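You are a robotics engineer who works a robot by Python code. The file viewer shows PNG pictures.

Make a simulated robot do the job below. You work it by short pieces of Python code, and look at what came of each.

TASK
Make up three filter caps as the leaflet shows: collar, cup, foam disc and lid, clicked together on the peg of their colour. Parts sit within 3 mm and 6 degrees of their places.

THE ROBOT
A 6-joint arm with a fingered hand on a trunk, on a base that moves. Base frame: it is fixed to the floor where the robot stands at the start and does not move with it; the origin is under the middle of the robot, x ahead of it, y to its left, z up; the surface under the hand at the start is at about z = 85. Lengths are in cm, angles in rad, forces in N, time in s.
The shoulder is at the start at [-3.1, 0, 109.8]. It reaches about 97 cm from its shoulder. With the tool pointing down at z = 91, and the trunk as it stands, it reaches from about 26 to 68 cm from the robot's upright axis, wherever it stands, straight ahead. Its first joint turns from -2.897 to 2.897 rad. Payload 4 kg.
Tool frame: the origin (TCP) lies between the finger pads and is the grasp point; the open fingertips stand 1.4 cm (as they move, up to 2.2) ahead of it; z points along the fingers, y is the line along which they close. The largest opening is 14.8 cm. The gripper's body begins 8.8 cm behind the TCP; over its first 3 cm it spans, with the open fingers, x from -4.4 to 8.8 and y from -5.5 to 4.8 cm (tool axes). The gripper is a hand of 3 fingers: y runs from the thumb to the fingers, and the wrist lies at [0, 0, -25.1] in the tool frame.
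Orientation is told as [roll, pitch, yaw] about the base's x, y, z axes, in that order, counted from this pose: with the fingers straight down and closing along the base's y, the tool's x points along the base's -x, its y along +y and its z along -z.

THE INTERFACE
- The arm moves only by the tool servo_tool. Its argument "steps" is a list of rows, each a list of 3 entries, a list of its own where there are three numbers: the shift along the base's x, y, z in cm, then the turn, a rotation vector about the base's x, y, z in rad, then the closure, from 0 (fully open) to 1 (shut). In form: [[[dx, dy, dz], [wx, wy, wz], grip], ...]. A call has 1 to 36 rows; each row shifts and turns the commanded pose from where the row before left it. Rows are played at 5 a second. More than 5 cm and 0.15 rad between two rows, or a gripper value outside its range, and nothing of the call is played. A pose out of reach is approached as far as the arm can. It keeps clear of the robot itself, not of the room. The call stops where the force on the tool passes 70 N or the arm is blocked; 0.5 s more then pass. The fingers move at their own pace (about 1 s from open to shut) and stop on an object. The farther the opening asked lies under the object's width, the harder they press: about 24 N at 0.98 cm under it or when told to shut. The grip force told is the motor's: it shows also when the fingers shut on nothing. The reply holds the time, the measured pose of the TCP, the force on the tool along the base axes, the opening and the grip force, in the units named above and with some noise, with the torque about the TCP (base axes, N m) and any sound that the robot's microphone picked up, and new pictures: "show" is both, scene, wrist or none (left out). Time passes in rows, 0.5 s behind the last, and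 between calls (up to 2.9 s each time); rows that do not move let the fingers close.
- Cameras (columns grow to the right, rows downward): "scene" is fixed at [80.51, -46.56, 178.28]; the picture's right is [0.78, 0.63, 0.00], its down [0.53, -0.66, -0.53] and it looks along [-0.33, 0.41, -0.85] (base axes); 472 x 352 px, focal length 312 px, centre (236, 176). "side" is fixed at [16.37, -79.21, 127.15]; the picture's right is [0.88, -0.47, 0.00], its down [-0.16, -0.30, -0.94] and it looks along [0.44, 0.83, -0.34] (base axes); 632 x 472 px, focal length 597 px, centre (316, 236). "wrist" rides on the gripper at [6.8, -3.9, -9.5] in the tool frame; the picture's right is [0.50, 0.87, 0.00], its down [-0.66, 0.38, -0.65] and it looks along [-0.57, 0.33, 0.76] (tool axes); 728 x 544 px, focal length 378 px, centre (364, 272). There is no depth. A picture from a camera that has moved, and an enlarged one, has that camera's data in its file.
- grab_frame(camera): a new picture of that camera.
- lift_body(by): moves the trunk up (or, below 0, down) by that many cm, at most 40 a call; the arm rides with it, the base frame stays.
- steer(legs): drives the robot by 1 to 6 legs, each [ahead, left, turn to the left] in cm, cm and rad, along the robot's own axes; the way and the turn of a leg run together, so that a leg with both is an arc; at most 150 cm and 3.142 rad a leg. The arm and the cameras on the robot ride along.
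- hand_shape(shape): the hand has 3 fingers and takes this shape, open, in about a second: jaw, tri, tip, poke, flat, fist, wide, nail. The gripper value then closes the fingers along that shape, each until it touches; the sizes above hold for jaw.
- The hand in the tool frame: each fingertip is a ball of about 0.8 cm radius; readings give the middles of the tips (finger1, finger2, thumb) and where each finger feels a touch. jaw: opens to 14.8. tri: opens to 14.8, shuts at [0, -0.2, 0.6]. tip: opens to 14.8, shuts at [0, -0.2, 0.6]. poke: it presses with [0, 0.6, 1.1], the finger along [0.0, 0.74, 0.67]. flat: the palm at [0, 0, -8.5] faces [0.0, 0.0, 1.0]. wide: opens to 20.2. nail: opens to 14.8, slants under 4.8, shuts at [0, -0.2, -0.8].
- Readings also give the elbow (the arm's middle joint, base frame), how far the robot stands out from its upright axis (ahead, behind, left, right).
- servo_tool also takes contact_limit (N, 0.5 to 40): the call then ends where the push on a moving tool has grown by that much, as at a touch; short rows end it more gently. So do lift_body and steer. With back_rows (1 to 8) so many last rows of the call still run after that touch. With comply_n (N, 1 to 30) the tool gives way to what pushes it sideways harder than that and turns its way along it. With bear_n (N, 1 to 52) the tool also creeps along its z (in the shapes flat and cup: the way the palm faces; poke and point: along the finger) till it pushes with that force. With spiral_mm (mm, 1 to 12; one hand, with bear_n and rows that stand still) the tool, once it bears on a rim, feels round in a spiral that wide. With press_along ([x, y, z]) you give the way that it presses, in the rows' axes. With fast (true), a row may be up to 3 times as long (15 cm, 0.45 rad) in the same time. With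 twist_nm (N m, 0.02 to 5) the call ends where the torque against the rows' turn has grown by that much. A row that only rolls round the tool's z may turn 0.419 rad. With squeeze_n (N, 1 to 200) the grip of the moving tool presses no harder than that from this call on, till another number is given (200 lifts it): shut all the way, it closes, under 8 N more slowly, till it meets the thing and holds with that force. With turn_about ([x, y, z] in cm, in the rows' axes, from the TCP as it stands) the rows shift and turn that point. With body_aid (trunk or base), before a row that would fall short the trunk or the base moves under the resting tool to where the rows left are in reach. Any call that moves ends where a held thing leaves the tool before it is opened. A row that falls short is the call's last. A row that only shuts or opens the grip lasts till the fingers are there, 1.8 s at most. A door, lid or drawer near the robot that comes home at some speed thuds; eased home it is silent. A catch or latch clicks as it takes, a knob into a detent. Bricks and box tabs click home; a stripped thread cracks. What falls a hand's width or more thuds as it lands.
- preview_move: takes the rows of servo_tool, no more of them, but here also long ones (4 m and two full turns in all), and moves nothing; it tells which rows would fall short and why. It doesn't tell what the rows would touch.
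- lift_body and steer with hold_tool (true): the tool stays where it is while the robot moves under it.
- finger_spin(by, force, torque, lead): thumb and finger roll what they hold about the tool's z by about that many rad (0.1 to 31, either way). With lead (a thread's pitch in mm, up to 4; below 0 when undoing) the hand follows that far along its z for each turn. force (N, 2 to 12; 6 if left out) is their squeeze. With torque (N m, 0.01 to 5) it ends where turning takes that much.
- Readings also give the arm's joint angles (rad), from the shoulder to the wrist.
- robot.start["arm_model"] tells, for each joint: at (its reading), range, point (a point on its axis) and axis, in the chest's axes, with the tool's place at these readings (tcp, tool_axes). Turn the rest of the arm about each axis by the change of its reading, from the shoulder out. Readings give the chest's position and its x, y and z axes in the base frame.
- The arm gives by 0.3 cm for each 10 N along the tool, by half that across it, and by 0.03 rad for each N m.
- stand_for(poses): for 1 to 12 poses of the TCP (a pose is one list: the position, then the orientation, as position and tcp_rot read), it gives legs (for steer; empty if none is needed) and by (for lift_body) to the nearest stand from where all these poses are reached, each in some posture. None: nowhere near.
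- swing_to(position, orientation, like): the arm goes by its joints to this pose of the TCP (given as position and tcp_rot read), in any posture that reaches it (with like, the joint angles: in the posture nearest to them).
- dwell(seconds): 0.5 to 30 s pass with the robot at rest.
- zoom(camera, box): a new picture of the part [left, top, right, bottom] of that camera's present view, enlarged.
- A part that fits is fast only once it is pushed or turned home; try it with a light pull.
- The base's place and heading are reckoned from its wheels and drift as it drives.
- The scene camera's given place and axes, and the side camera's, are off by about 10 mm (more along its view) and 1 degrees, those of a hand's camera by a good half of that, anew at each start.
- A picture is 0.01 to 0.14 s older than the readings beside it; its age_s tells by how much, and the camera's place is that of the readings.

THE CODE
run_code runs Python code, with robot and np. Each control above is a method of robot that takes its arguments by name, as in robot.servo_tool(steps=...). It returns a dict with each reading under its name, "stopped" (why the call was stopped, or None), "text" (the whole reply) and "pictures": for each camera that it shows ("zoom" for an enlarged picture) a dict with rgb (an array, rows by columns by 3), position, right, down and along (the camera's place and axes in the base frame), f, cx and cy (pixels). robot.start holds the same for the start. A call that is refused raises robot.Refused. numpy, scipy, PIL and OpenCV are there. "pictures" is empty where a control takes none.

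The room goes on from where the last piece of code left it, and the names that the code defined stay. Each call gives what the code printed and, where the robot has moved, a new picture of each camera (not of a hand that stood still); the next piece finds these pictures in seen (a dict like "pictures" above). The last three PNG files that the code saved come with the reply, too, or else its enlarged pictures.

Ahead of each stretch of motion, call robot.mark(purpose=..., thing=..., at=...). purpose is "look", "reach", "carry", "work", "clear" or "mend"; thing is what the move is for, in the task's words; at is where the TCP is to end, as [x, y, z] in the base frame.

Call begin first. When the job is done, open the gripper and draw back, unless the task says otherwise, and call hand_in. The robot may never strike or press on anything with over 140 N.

Request:
begin()

```text
The code runs in /workdir/runs/start0.
clock: 0.0
position: [39.51, 17.49, 110.53]
tcp_rot: [0.0, 0.001, -0.001]
wrist_force: [0.1, 0.3, -0.2]
ft_torque: [0.01, 0.02, -0.02]
grip_width: 14.79
grip_force: 0.1
shape: jaw
fingertips: [[7.11, 4.09, 0.61], [-7.1, 4.05, 0.56], [-0.01, -8.23, 0.62]]
joint angles: [-0.429, 0.098, 0.0, 1.723, -0.07, 1.18, -1.121]
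elbow: [9.38, 3.0, 145.11]
trunk travel left (down, up): [-25.0, 6.7]
robot x, y, heading: [-0.05, -0.57, 0.005]
stands out: [47.8, 29.3, 35.6, 26.0]
chest position: [-6.09, -0.03, 110.31]
chest axes: [[0.988, 0.0, -0.1541], [0.0, 1.0, 0.0], [0.1541, 0.0, 0.988]]
at 0 s; pictures: scene, wrist, side
```

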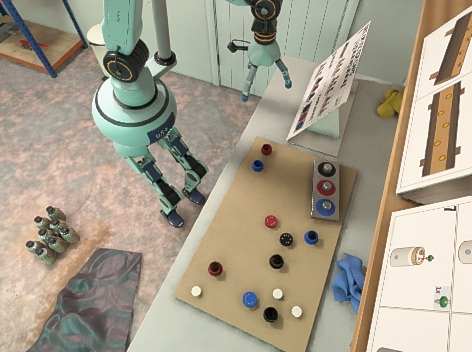

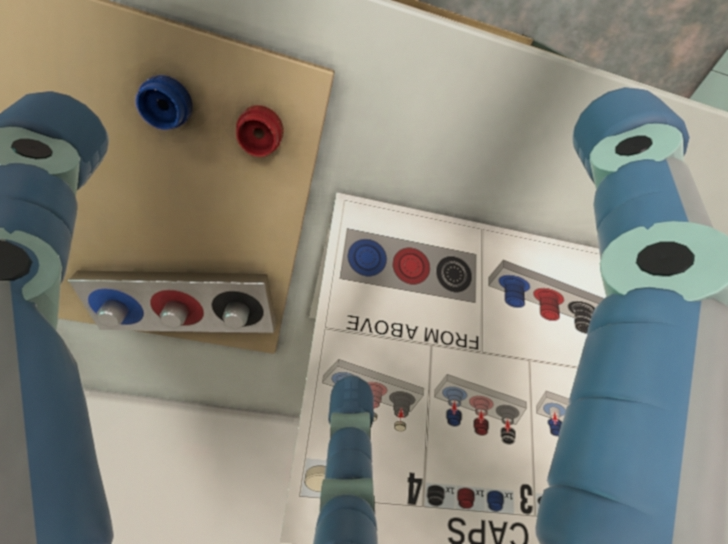

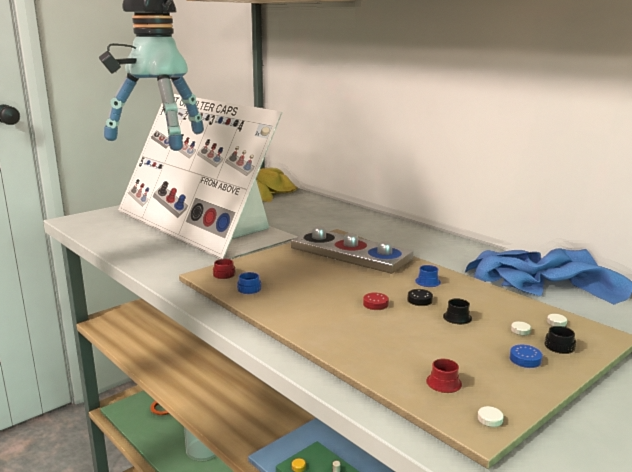

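```python
from PIL import Image
import json
print(robot.start.keys())
print(robot.start["arm_model"])
def sv(p,name,rot=0):
    im=Image.fromarray(p['rgb'])
    if rot: im=im.rotate(rot,expand=True)
    im.save(name)
r=robot.zoom(camera="side",box=[110,85,290,265]); p=r['pictures']['zoom']; print(p['rgb'].shape, {k:v for k,v in p.items() if k!='rgb'}); sv(p,'a.png')
r=robot.zoom(camera="wrist",box=[280,180,620,544]); p=r['pictures']['zoom']; sv(p,'b.png',180)
r=robot.zoom(camera="scene",box=[280,15,380,145]); p=r['pictures']['zoom']; sv(p,'c.png')
for k,v in robot.start['pictures'].items(): print(k,{a:b for a,b in v.items() if a!='rgb'})
```

```text
dict_keys(['stopped', 'text', 'clock', 'position', 'tcp_rot', 'wrist_force', 'ft_torque', 'grip_width', 'grip_force', 'shape', 'fingertips', 'joint angles', 'elbow', 'trunk travel left (down, up)', 'robot x, y, heading', 'stands out', 'chest position', 'chest axes', 'pictures', 'arm_model'])
{'at': [-0.42865, 0.09844, 0.0, 1.72334, -0.06946, 1.17949, -1.11998], 'range': [[-2.86234, 2.86234], [-1.46608, 2.05949], [0.0, 0.0], [0.03491, 2.56563], [-2.86234, 2.86234], [-2.00713, 2.00713], [-3.00197, 3.00197]], 'point': [[3.0, 0.0, -16.75], [3.0, 0.0, 0.0], [4.0, 0.46, 11.18], [9.79, 3.1, 36.88], [20.39, 7.95, 37.82], [41.1, 17.41, 31.98], [42.18, 17.41, 25.07]], 'axis': [[0.0, 0.0, -1.0], [-0.4156, 0.9095, 0.0], [0.0, 0.0, 0.0], [-0.4156, 0.9095, 0.0], [0.881, 0.4026, -0.2484], [-0.4303, 0.9002, -0.0673], [0.1544, -0.0001, -0.988]], 'slides': [False, False, False, False, False, False, False], 'tcp': [44.97, 17.41, 7.21], 'tool_axes': [[-0.988, 0.0001, -0.1544], [0.0001, 1.0, 0.0], [0.1544, -0.0001, -0.988]]}
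(472, 632, 3) {'position': array([ 16.37, -79.21, 127.15]), 'right': array([ 0.8816, -0.4721,  0.    ]), 'down': array([-0.1602, -0.2992, -0.9406]), 'along': array([ 0.444 ,  0.8292, -0.3394]), 'f': 1566.3, 'cx': 620.2, 'cy': 396.0, 'age_s': 0.019}
scene {'position': array([ 80.51, -46.56, 178.28]), 'right': array([0.7803, 0.6254, 0.    ]), 'down': array([ 0.5322, -0.664 , -0.5252]), 'along': array([-0.3285,  0.4099, -0.851 ]), 'f': 311.5, 'cx': 236.0, 'cy': 176.0, 'age_s': 0.035}
wrist {'position': array([ 32.81,  13.44, 120.07]), 'right': array([-0.5014,  0.8652, -0.0011]), 'down': array([0.6538, 0.3797, 0.6546]), 'along': array([ 0.5667,  0.3275, -0.756 ]), 'f': 378.3, 'cx': 364.0, 'cy': 272.0, 'age_s': 0.02}
side {'position': array([ 16.37, -79.21, 127.15]), 'right': array([ 0.8816, -0.4721,  0.    ]), 'down': array([-0.1602, -0.2992, -0.9406]), 'along': array([ 0.444 ,  0.8292, -0.3394]), 'f': 597.3, 'cx': 316.0, 'cy': 236.0, 'age_s': 0.019}
at 0 s; pictures: a.png, b.png, c.png
```

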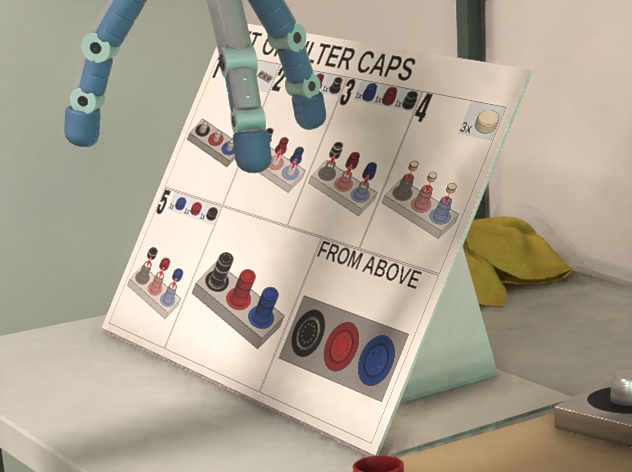

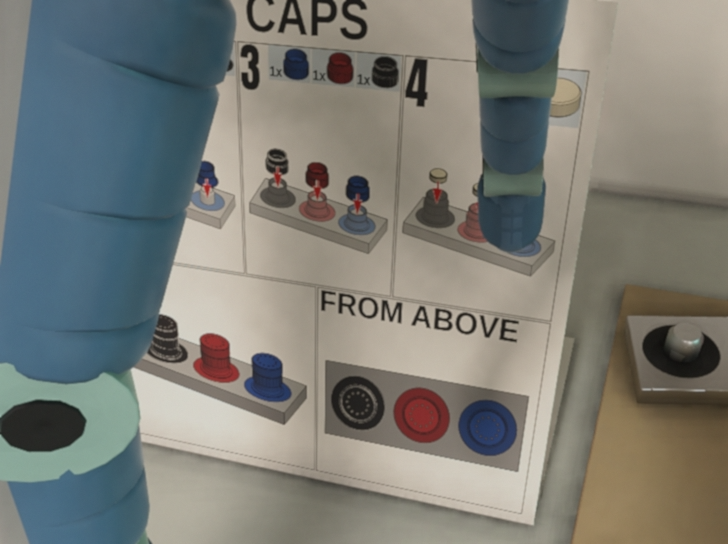

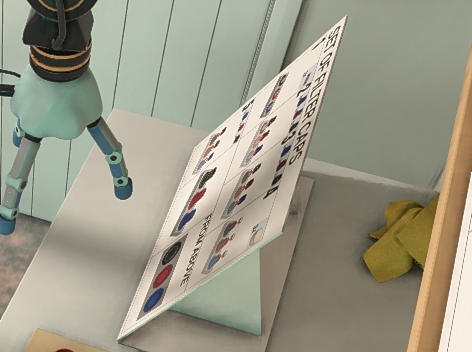

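```python
r=robot.zoom(camera="side",box=[170,105,275,184]); p=r['pictures']['zoom']; sv(p,'a.png')
r=robot.zoom(camera="wrist",box=[400,400,580,535]); p=r['pictures']['zoom']; sv(p,'b.png',180)
r=robot.zoom(camera="side",box=[120,150,225,229]); p=r['pictures']['zoom']; sv(p,'c.png')
```

```text
at 0 s; pictures: a.png, b.png, c.png
```

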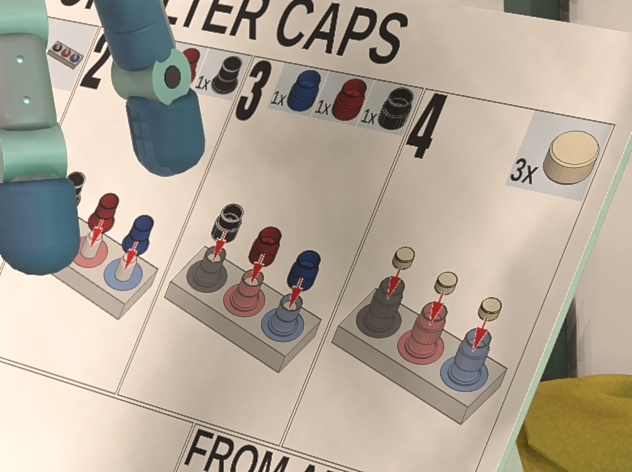

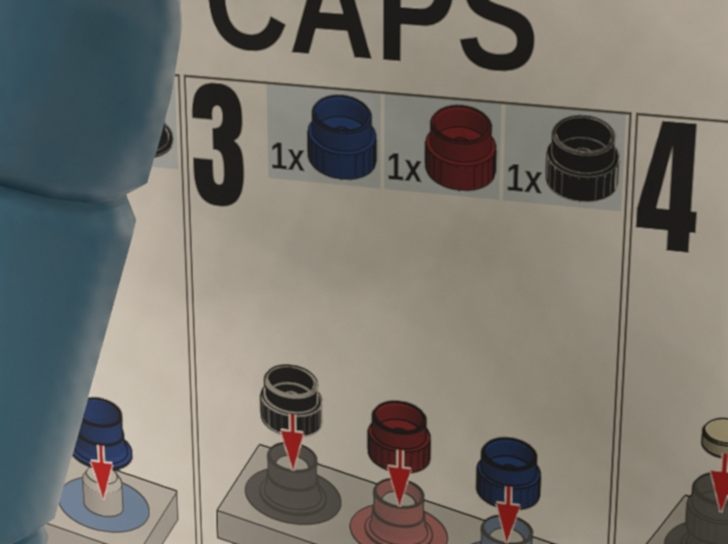

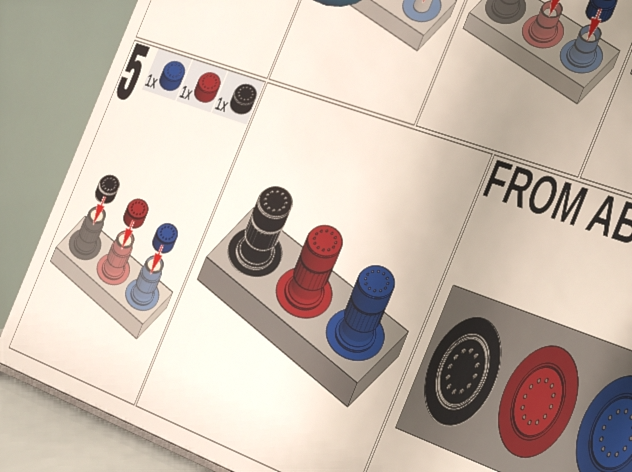

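```python
r=robot.zoom(camera="side",box=[190,235,295,314]); p=r['pictures']['zoom']; sv(p,'a.png')
r=robot.zoom(camera="side",box=[355,255,480,348]); p=r['pictures']['zoom']; sv(p,'b.png')
r=robot.zoom(camera="side",box=[415,300,595,435]); p=r['pictures']['zoom']; sv(p,'c.png')
```

```text
at 0 s; pictures: a.png, b.png, c.png
```

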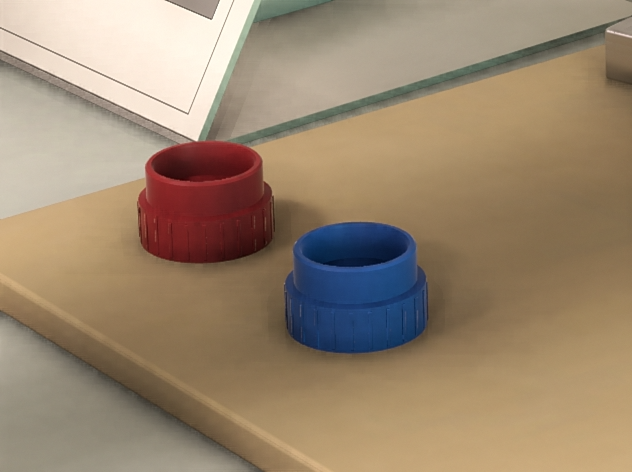

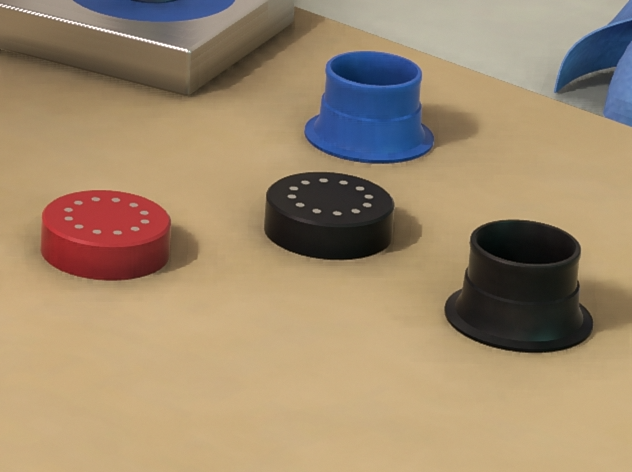

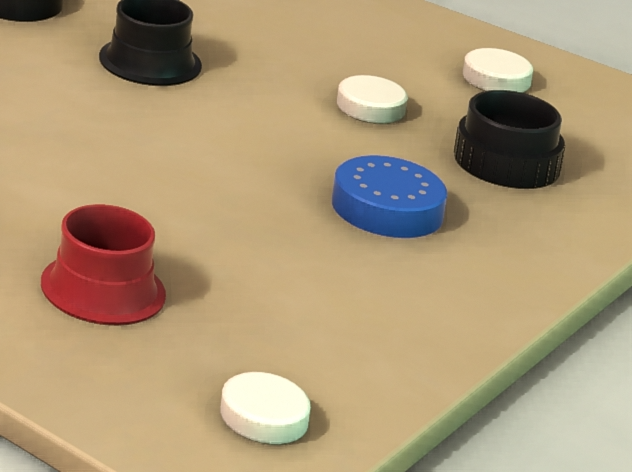

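```python
r=robot.zoom(camera="wrist",box=[125,55,295,182]); p=r['pictures']['zoom']; sv(p,'a.png')
r=robot.zoom(camera="side",box=[285,205,425,309]); p=r['pictures']['zoom']; sv(p,'b.png')
r=robot.zoom(camera="scene",box=[180,205,340,325]); p=r['pictures']['zoom']; sv(p,'c.png')
```

```text
at 0 s; pictures: a.png, b.png, c.png
```

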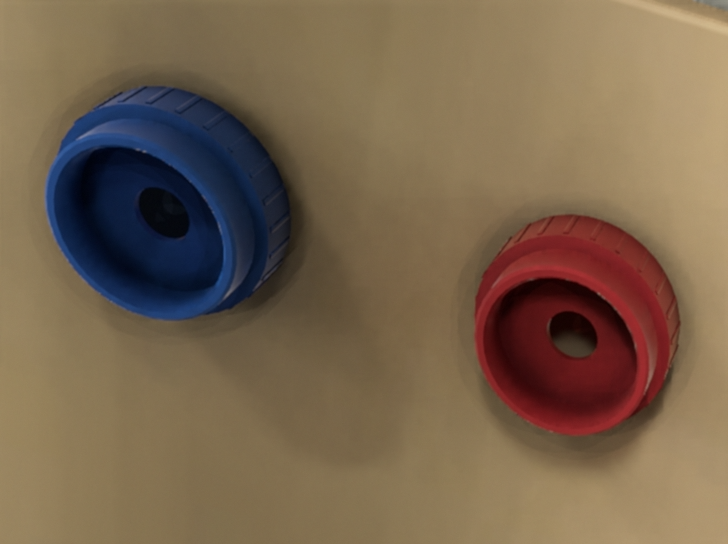

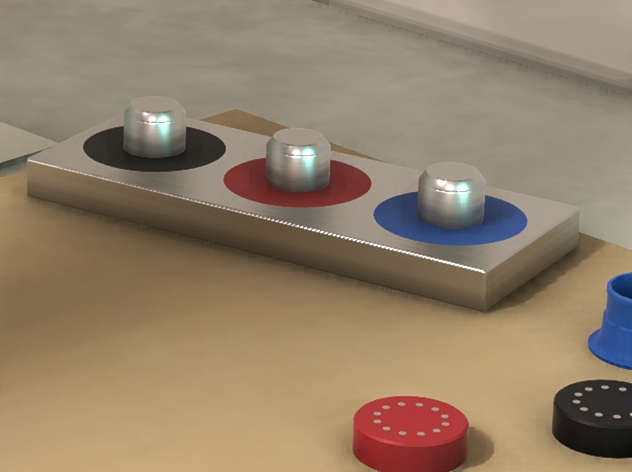

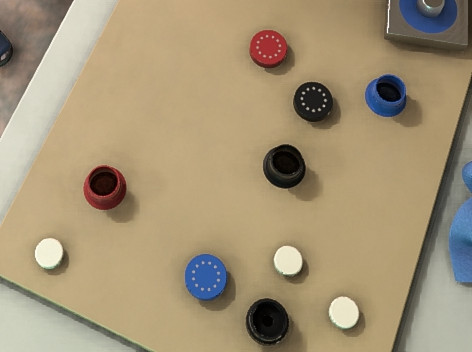

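```python
import cv2
from scipy.spatial.transform import Rotation as Rot
from scipy.optimize import least_squares
S=robot.start['pictures']
def ray(p,u,v):
    d=p['along']+p['right']*(u-p['cx'])/p['f']+p['down']*(v-p['cy'])/p['f']
    return p['position'],d/np.linalg.norm(d)
def proj(p,X):
    X=np.asarray(X,float)-p['position']
    z=X@p['along']
    return np.stack([p['cx']+p['f']*(X@p['right'])/z,p['cy']+p['f']*(X@p['down'])/z],-1)
def tri(rays):
    A=np.zeros((3,3));b=np.zeros(3)
    for o,d in rays:
        M=np.eye(3)-np.outer(d,d);A+=M;b+=M@o
    X=np.linalg.solve(A,b)
    return X,[np.linalg.norm(np.cross(X-o,d)) for o,d in rays]
def onz(p,u,v,z):
    o,d=ray(p,u,v);return o+d*(z-o[2])/d[2]
pts={'lid_r':((271,221),(376,298)),'lid_k':((286,239.5),(420,294.5)),'lid_b':((250,299),(526,352)),
'col_r':((215,268),(445,364)),'col_k':((277,260),(459,303)),'col_b':((312,236.5),(429,268.5)),
'cup_r':((267,148),(224,262)),'cup_b':((258,164),(249,276)),'cup_k':((271,313),(562,332)),
'f1':((196.5,291),(491,413)),'f2':((278,294),(521,326)),'f3':((297,311.5),(557,318)),
'peg_k':((328.5,167.5),(319.5,229)),'peg_r':((327.5,185),(351,236)),'peg_b':((326.5,205),(385,243.5))}
for k,(a,b) in pts.items():
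    X,e=tri([ray(S['scene'],*a),ray(S['side'],*b)]);print(k,X.round(2),np.round(e,2),round(np.hypot(*X[:2]),1))
print(robot.start['text'])
```

```text
lid_r [64.47 -8.71 86.35] [0.32 0.32] 65.1
lid_k [ 71.57 -10.73  86.18] [0.26 0.26] 72.4
lid_b [ 73.33 -31.35  85.98] [0.14 0.14] 79.7
col_r [ 60.23 -30.97  87.65] [0.16 0.16] 67.7
col_k [ 73.12 -18.1   87.49] [0.22 0.22] 75.3
col_b [77.37 -5.52 87.56] [0.26 0.26] 77.6
cup_r [47.28 12.86 88.02] [0.35 0.35] 49.0
cup_b [48.85  5.31 87.97] [0.34 0.34] 49.1
cup_k [ 80.11 -30.97  87.07] [0.31 0.31] 85.9
f1 [ 60.09 -39.    85.88] [0. 0.] 71.6
f2 [ 78.7  -25.3   85.61] [0.19 0.19] 82.7
f3 [ 85.43 -25.84  85.5 ] [0.24 0.24] 89.3
peg_k [69.   18.56 88.84] [0.53 0.53] 71.4
peg_r [72.27 12.18 88.88] [0.6 0.6] 73.3
peg_b [75.66  5.63 88.86] [0.51 0.51] 75.9
clock: 0.0
position: [39.51, 17.49, 110.53]
tcp_rot: [0.0, 0.001, -0.001]
wrist_force: [0.1, 0.3, -0.2]
ft_torque: [0.01, 0.02, -0.02]
grip_width: 14.79
grip_force: 0.1
shape: jaw
fingertips: [[7.11, 4.09, 0.61], [-7.1, 4.05, 0.56], [-0.01, -8.23, 0.62]]
joint angles: [-0.429, 0.098, 0.0, 1.723, -0.07, 1.18, -1.121]
elbow: [9.38, 3.0, 145.11]
trunk travel left (down, up): [-25.0, 6.7]
robot x, y, heading: [-0.05, -0.57, 0.005]
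stands out: [47.8, 29.3, 35.6, 26.0]
chest position: [-6.09, -0.03, 110.31]
chest axes: [[0.988, 0.0, -0.1541], [0.0, 1.0, 0.0], [0.1541, 0.0, 0.988]]
at 0 s; pictures: none, as the robot has not moved
```

```python
for uv in [(250,100),(225,153),(190,225),(160,285),(128,350)]:
    print(onz(S['scene'],*uv,84).round(1))
print('board')
for uv in [(257,137),(176,297),(360,167),(308,350)]:
    print(onz(S['scene'],*uv,85).round(1))
P={k:tri([ray(S['scene'],*a),ray(S['side'],*b)])[0] for k,(a,b) in pts.items()}
for yaw in [0,0.45,-1.1,1.57,-1.57,3.14]:
    poses=[[*map(float,P[k][:2]),z,0,0,yaw] for k,z in [('cup_r',87),('cup_b',87),('f1',86),('f3',86),('cup_k',87),('peg_k',96),('peg_b',96),('col_r',87),('f3',96)]]
    try:
        r=robot.stand_for(poses=poses);print(yaw,r['text'])
    except Exception as e: print(e)
r=robot.zoom(camera="scene",box=[80,60,300,280]); p=r['pictures']['zoom']; sv(p,'a.png')
```

```text
[25.3 31.7 84. ]
[34.6  4.1 84. ]
[ 44.2 -25.   84. ]
[ 50.2 -44.3  84. ]
[ 55.6 -61.2  84. ]
board
[39.8 17.  85. ]
[ 56.5 -43.8  85. ]
[76.8 29.1 85. ]
[ 92.7 -31.6  85. ]
0 legs: None
by: None
0.45 legs: None
by: None
-1.1 legs: None
by: None
1.57 legs: None
by: None
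-1.57 legs: None
by: None
3.14 legs: None
by: None
at 0 s; pictures: scene, wrist, side, a.png
```

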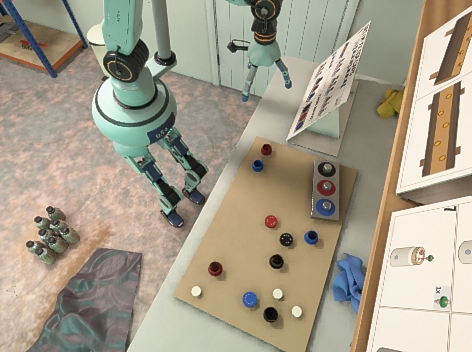

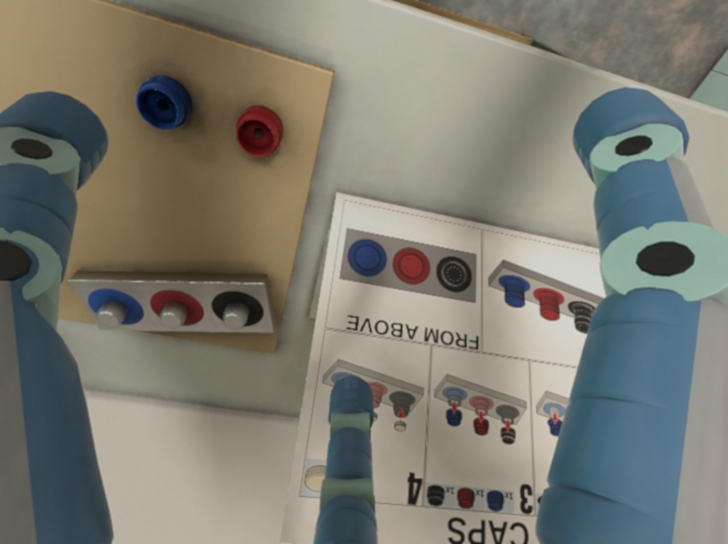

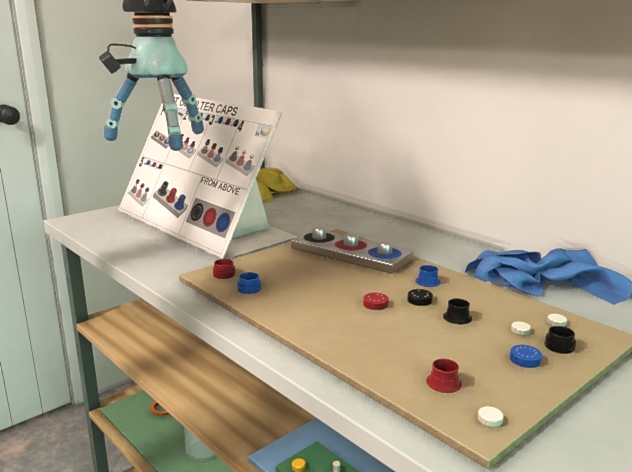

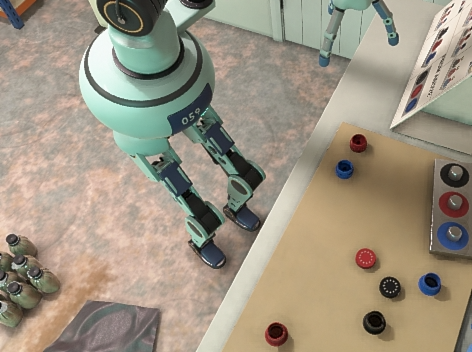

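```python
def pose(k,z,yaw): return [*map(float,P[k][:2]),z,0,0,yaw]
for ks in [['cup_r'],['f3'],['peg_k'],['f3','peg_k'],['f3','peg_k','f1'],['f3','peg_k','f1','cup_r'],['col_r','col_k','col_b','peg_k','peg_b']]:
    r=robot.stand_for(poses=[pose(k,87,0) for k in ks]);print(ks,r['text'].replace('\n',' | '))
cur=np.array(robot.start['position'])
for x in [60,64,68,72,76]:
    d=np.array([x,0,87])-cur
    r=robot.preview_move(steps=[[list(map(float,d)),[0,0,0],0]]);print(x,r['text'])
```

```text
['cup_r'] legs: [] | by: 0.0
['f3'] legs: [[22.5, -37.5, 0.0]] | by: 0.0
['peg_k'] legs: [[7.5, 15.0, 0.0]] | by: 0.0
['f3', 'peg_k'] legs: None | by: None
['f3', 'peg_k', 'f1'] legs: None | by: None
['f3', 'peg_k', 'f1', 'cup_r'] legs: None | by: None
['col_r', 'col_k', 'col_b', 'peg_k', 'peg_b'] legs: [[15.0, -15.0, 0.0]] | by: 0.0
60 every row is in reach
fingertips at the last pose, as now bent (base frame): [[52.9, 4.0, 86.4], [67.1, 4.0, 86.4], [60.0, -8.3, 86.4]]
64 every row is in reach
fingertips at the last pose, as now bent (base frame): [[56.9, 4.0, 86.4], [71.1, 4.0, 86.4], [64.0, -8.3, 86.4]]
68 every row is in reach
fingertips at the last pose, as now bent (base frame): [[60.9, 4.0, 86.4], [75.1, 4.0, 86.4], [68.0, -8.3, 86.4]]
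72 would fall short: row 1 (row 1: the arm is stretched; short by 3.7 cm and 0.0 rad; no clear posture reaches the last pose from here; it does with the base 10.0 cm ahead and 0.0 to the left; it does with the tool turned by [0.367, -0.367, 0.0] rad about the base axes; with body_aid the robot looks for a place from which the rows are in reach)
fingertips at the last pose, as now bent (base frame): [[64.9, 4.0, 86.4], [79.1, 4.0, 86.4], [72.0, -8.3, 86.4]]
76 would fall short: row 1 (row 1: the arm is stretched; short by 8.9 cm and 0.0 rad; no clear posture reaches the last pose from here; it does with the base 20.0 cm ahead and 0.0 to the left; it does with the tool turned by [0.0, -0.524, 0.0] rad about the base axes; with body_aid the robot looks for a place from which the rows are in reach)
fingertips at the last pose, as now bent (base frame): [[68.9, 4.0, 86.4], [83.1, 4.0, 86.4], [76.0, -8.3, 86.4]]
at 0 s; pictures: scene, wrist, side
```

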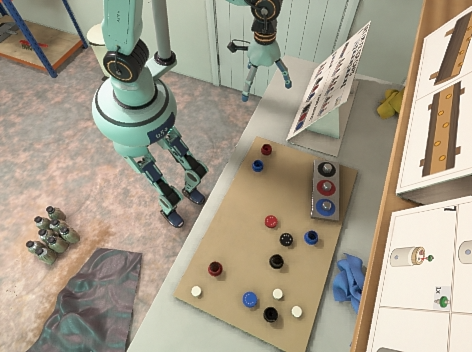

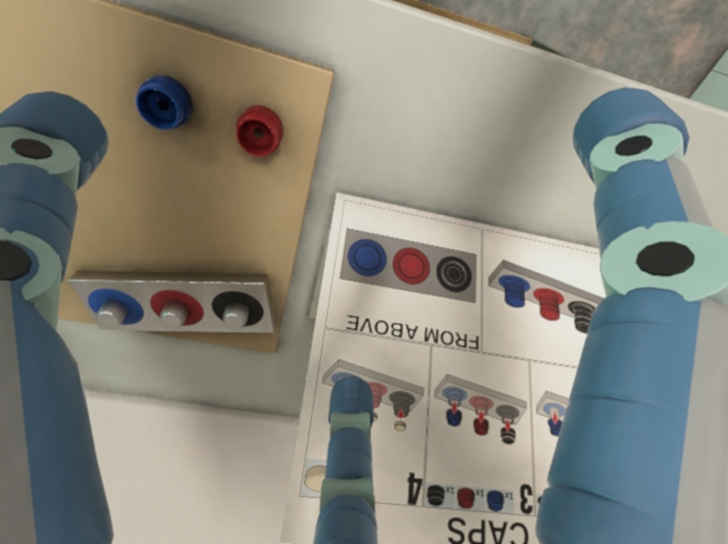

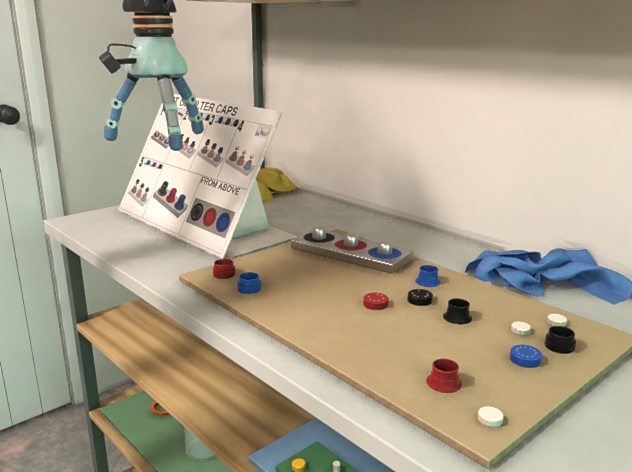

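```python
import time, pickle
SZ={'scene':(472,352),'side':(632,472),'wrist':(728,544)}
def zm(cam,u,v,k=6):
    W,H=SZ[cam];w=W/k;h=H/k
    l=min(max(u-w/2,0),W-w);t=min(max(v-h/2,0),H-h)
    r=robot.zoom(camera=cam,box=[float(l),float(t),float(l+w),float(t+h)])
    return r['pictures']['zoom']
Z0={}
t0=time.time()
for k,(a,b) in pts.items():
    Z0[k,'scene']=zm('scene',*a);Z0[k,'side']=zm('side',*b)
print(time.time()-t0)
for k,a in {'cup_b':(164,102),'cup_r':(259,130),'peg_b':(113,308),'peg_r':(176,309),'peg_k':(237,310)}.items():
    Z0[k,'wrist']=zm('wrist',*a)
print({a:b for a,b in Z0['peg_k','wrist'].items() if a!='rgb'})
r=robot.zoom(camera="side",box=[160,0,380,164]); pa=r['pictures']['zoom']; sv(pa,'a.png')
r=robot.zoom(camera="scene",box=[320,0,472,200]); pb=r['pictures']['zoom']; sv(pb,'b.png')
r=robot.zoom(camera="wrist",box=[55,245,295,385]); pc=r['pictures']['zoom']; sv(pc,'c.png')
```

```text
21.502758979797363
{'position': array([ 32.81,  13.44, 120.07]), 'right': array([-0.5014,  0.8652, -0.0011]), 'down': array([0.6538, 0.3797, 0.6546]), 'along': array([ 0.5667,  0.3275, -0.756 ]), 'f': 2268.7, 'cx': 1125.6, 'cy': 44.1, 'age_s': 0.02}
at 0 s; pictures: a.png, b.png, c.png
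```

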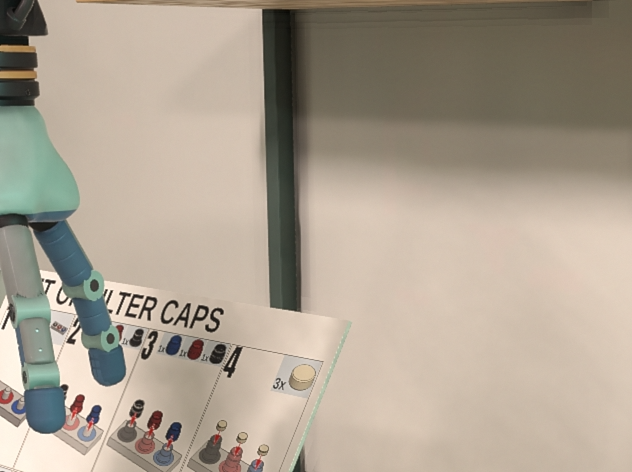

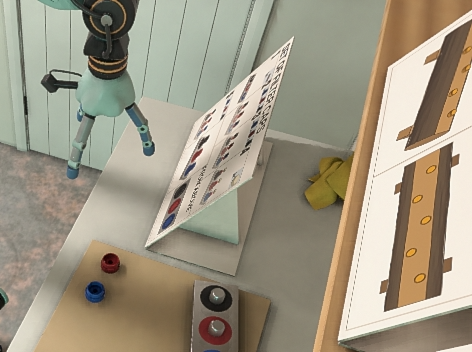

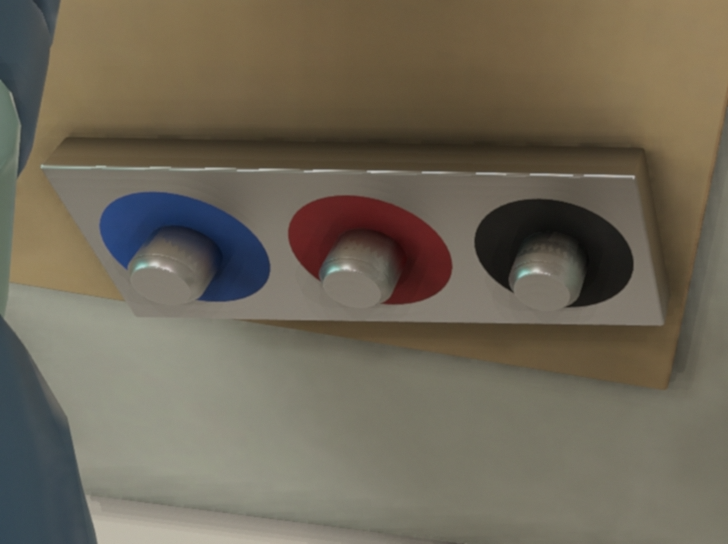

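```python
nb=np.array([0.955,0.297]);nb/=np.linalg.norm(nb);tb=np.array([-nb[1],nb[0]])
def nt(X): return np.round([X[:2]@nb,X[:2]@tb,X[2]],1)
X,e=tri([ray(pa,352,321),ray(pb,256,174)]);print('leaflet TR',X.round(1),e,nt(X))
X,e=tri([ray(S['side'],225,256),ray(pb,146,247)]);print('leaflet BR',X.round(1),e,nt(X))
for uv in [(392,0),(370,80),(340,220),(312,350)]:
    print('shelf edge',nt(onz(pb,*uv,131.3)))
for uv in [(250,100),(225,153),(190,225),(160,285),(128,350)]:
    print(nt(onz(S['scene'],*uv,84)))
for k in P: print(k,nt(P[k]))
r=robot.zoom(camera="scene",box=[70,0,330,194]); pa2=r['pictures']['zoom']; sv(pa2,'a.png')
r=robot.zoom(camera="scene",box=[110,130,250,235]); pa3=r['pictures']['zoom']; sv(pa3,'b.png')
r=robot.zoom(camera="side",box=[90,0,230,155]); pa4=r['pictures']['zoom']; sv(pa4,'c.png')
```

```text
leaflet TR [ 64.9  26.9 111.2] [np.float64(1.0294404902343401), np.float64(1.0294404902343477)] [ 70.    6.4 111.2]
leaflet BR [50.3 21.8 85.6] [np.float64(0.6331135273572063), np.float64(0.6331135273572005)] [54.5  5.8 85.6]
shelf edge [ 80.1  30.  131.3]
shelf edge [ 78.7   8.3 131.3]
shelf edge [ 77.7 -18.8 131.3]
shelf edge [ 77.  -36.6 131.3]
[33.6 22.8 84. ]
[34.3 -6.3 84. ]
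[ 34.7 -37.   84. ]
[ 34.8 -57.2  84. ]
[ 35. -75.  84.]
lid_r [ 59.  -27.5  86.4]
lid_k [ 65.2 -31.5  86.2]
lid_b [ 60.7 -51.7  86. ]
col_r [ 48.3 -47.5  87.7]
col_k [ 64.4 -39.   87.5]
col_b [ 72.2 -28.2  87.6]
cup_r [49.  -1.8 88. ]
cup_b [48.2 -9.4 88. ]
cup_k [ 67.3 -53.4  87.1]
f1 [ 45.8 -55.1  85.9]
f2 [ 67.6 -47.5  85.6]
f3 [ 73.9 -50.   85.5]
peg_k [71.4 -2.8 88.8]
peg_r [72.6 -9.8 88.9]
peg_b [ 73.9 -17.1  88.9]
at 0 s; pictures: a.png, b.png, c.png
```

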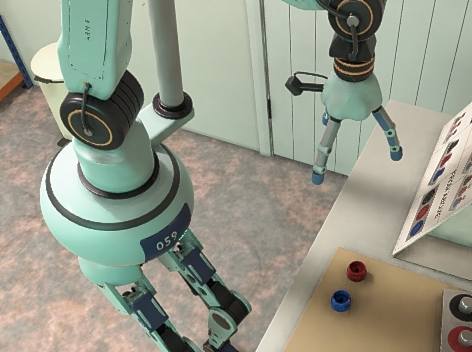

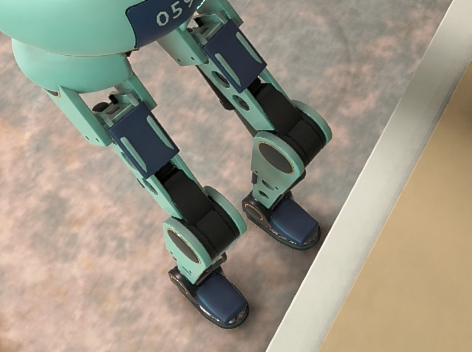

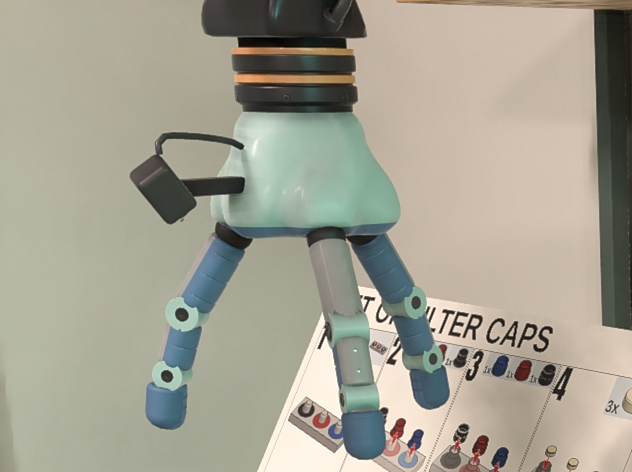

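```python
def ony(p,u,v,y):
    o,d=ray(p,u,v);return o+d*(y-o[1])/d[1]
print('toes',onz(pa3,243,320,2).round(1),onz(pa3,316,243,2).round(1))
print('heels',onz(pa3,172,272,2).round(1),onz(pa3,246,203,2).round(1))
for y in [-8,-10,-12]:
    print('kneeR',ony(pa3,232,232,y).round(1), 'kneeL',ony(pa3,318,138,-y).round(1))
print('bulb front',ony(pa2,180,243,-0.5).round(1),ony(pa2,178,215,-0.5).round(1))
# lower shelves of the bench
for uv in [(78,326),(90,412)]:
    o,d=ray(S['side'],*uv); s=(44-o[:2]@tb)/(d[:2]@tb); print(nt(o+s*d))
o,d=ray(S['side'],45,222); s=(44-o[:2]@tb)/(d[:2]@tb); print(nt(o+s*d))
for ks in [['f3','peg_b'],['f3','peg_r'],['cup_k','peg_k'],['f2','peg_k'],['lid_b','peg_k','peg_b','f1']]:
  for z in [87,92]:
    r=robot.stand_for(poses=[pose(k,z,0) for k in ks]);print(ks,z,r['text'].replace('\n',' | '))
```

```text
toes [ 9.  -9.5  2. ] [ 8.9 10.3  2. ]
heels [ -7.9 -10.9   2. ] [-7.4  8.3  2. ]
kneeR [12.7 -8.  38.6] kneeL [17.   8.  49.4]
kneeR [ 16.2 -10.   45.8] kneeL [14.6 10.  44.7]
kneeR [ 19.7 -12.   53. ] kneeL [12.3 12.  40. ]
bulb front [ 8.9 -0.5 79.9] [11.1 -0.5 90.6]
[40.7 44.  61.2]
[40.4 44.  37.8]
[37.1 44.  87.2]
['f3', 'peg_b'] 87 legs: [[22.5, -37.5, 0.0], [0.0, 0.0, -1.047]] | by: 0.0
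['f3', 'peg_b'] 92 legs: [[22.5, -37.5, 0.0], [0.0, 0.0, -1.047]] | by: 0.0
['f3', 'peg_r'] 87 legs: [[22.5, -37.5, 0.0], [0.0, 0.0, -1.571]] | by: 0.0
['f3', 'peg_r'] 92 legs: [[22.5, -37.5, 0.0], [0.0, 0.0, -1.571]] | by: 0.0
['cup_k', 'peg_k'] 87 legs: [[15.0, -15.0, 0.0], [0.0, 0.0, -1.571]] | by: 0.0
['cup_k', 'peg_k'] 92 legs: [[15.0, -15.0, 0.0], [0.0, 0.0, -1.571]] | by: 0.0
['f2', 'peg_k'] 87 legs: [[15.0, -15.0, 0.0]] | by: 0.0
['f2', 'peg_k'] 92 legs: [[15.0, -15.0, 0.0]] | by: 0.0
['lid_b', 'peg_k', 'peg_b', 'f1'] 87 legs: [[15.0, -15.0, 0.0]] | by: 0.0
['lid_b', 'peg_k', 'peg_b', 'f1'] 92 legs: [[15.0, -15.0, 0.0]] | by: 0.0
at 0 s; pictures: scene, wrist, side
```

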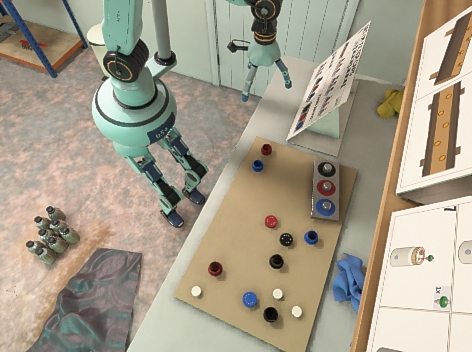

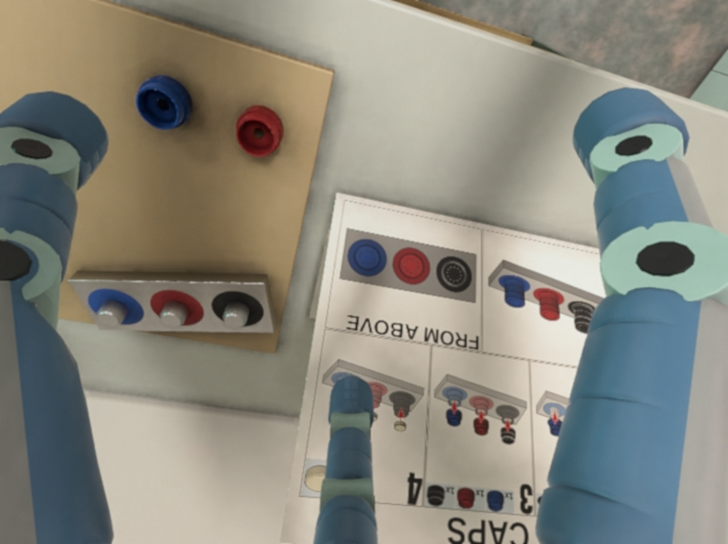

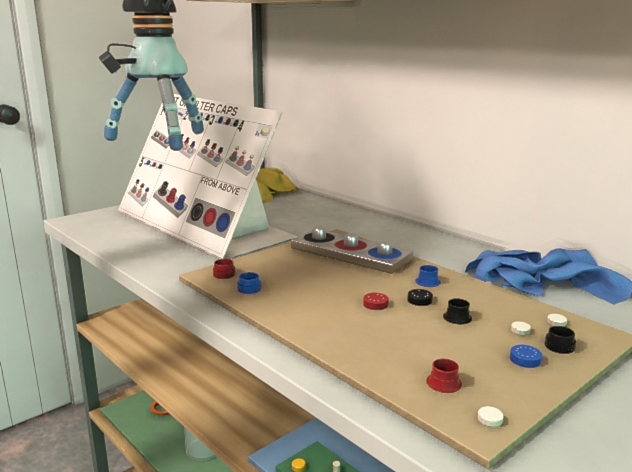

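```python
for n in [76,78,80,82,84,86]:
    for t in [-45,-35,-28,-20,-10]:
        xy=n*nb+t*tb
        r=robot.stand_for(poses=[[float(xy[0]),float(xy[1]),87,0,0,0]])
        L=r['legs']
        if L: 
            q=np.array(L[0][:2])+np.array([-0.05,-0.57]);print(n,t,L,r['by'],'n=%.1f t=%.1f'%(q@nb,q@tb))
        else: print(n,t,L)
```

```text
76 -45 [[22.5, -37.5, 0.0]] 0.0 n=10.1 t=-43.0
76 -35 [[22.5, -37.5, 0.0], [0.0, 0.0, -0.262]] 0.0 n=10.1 t=-43.0
76 -28 [[15.0, -15.0, 0.0], [0.0, 0.0, -1.047]] 0.0 n=9.7 t=-19.3
76 -20 [[15.0, -15.0, 0.0], [0.0, 0.0, -0.524]] 0.0 n=9.7 t=-19.3
76 -10 [[15.0, -15.0, 0.0], [0.0, 0.0, -0.524]] 0.0 n=9.7 t=-19.3
78 -45 [[22.5, -37.5, 0.0], [0.0, 0.0, -1.047]] 0.0 n=10.1 t=-43.0
78 -35 [[22.5, -37.5, 0.0], [0.0, 0.0, -1.047]] 0.0 n=10.1 t=-43.0
78 -28 [[15.0, -15.0, 0.0], [0.0, 0.0, -1.571]] 0.0 n=9.7 t=-19.3
78 -20 [[15.0, -15.0, 0.0], [0.0, 0.0, -1.571]] 0.0 n=9.7 t=-19.3
78 -10 [[15.0, -15.0, 0.0], [0.0, 0.0, -1.571]] 0.0 n=9.7 t=-19.3
80 -45 [[90.0, -90.0, 0.0], [0.0, 0.0, -1.047]] -10.0 n=59.0 t=-113.2
80 -35 None
80 -28 None
80 -20 None
80 -10 None
82 -45 None
82 -35 None
82 -28 None
82 -20 None
82 -10 None
84 -45 None
84 -35 None
84 -28 None
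84 -20 None
84 -10 None
86 -45 None
86 -35 None
86 -28 None
86 -20 None
86 -10 None
at 0 s; pictures: scene, wrist, side
```

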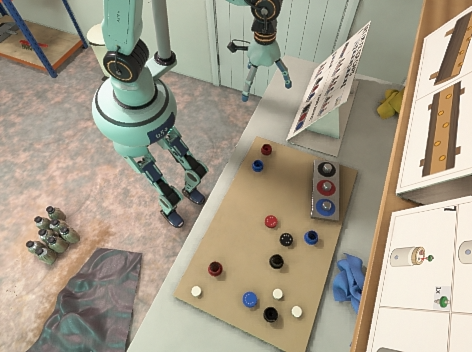

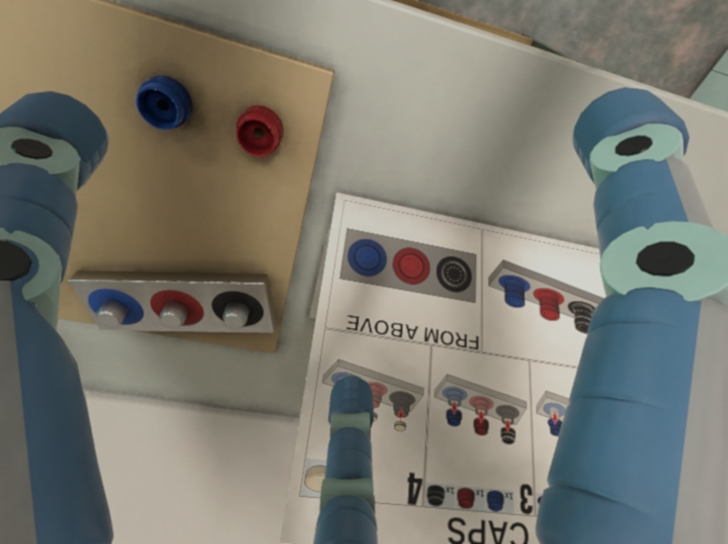

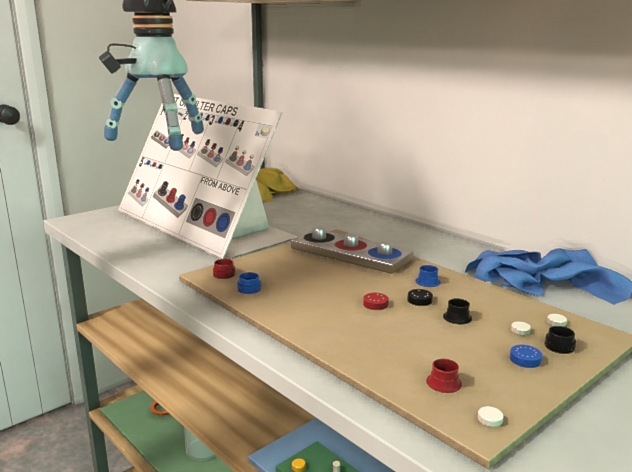

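```python
def mont(ims,name,cols=2):
    h=max(i.shape[0] for i in ims);w=max(i.shape[1] for i in ims)
    rows=(len(ims)+cols-1)//cols
    M=np.zeros((rows*h,cols*w,3),np.uint8)
    for i,im in enumerate(ims):
        M[(i//cols)*h:(i//cols)*h+im.shape[0],(i%cols)*w:(i%cols)*w+im.shape[1]]=im
    Image.fromarray(M).save(name)
def crop(p,u,v,s,k=2):
    M=np.array([[k,0,-(u-s)*k],[0,k,-(v-s)*k]],float)
    return cv2.warpAffine(p['rgb'],M,(int(2*s*k),int(2*s*k)),flags=cv2.INTER_CUBIC)
mont([crop(Z0[k,'side'],316,250,130) for k in ['col_r','cup_k','lid_b','f1']],'a.png')
mont([crop(Z0[k,'side'],316,250,130) for k in ['col_b','cup_b','peg_b','f2']],'b.png')
mont([crop(Z0[k,'scene'],236,176,65,3) for k in ['col_r','cup_k','lid_b','f1','col_b','peg_b']],'c.png',3)
```

```text
at 0 s; pictures: a.png, b.png, c.png
```

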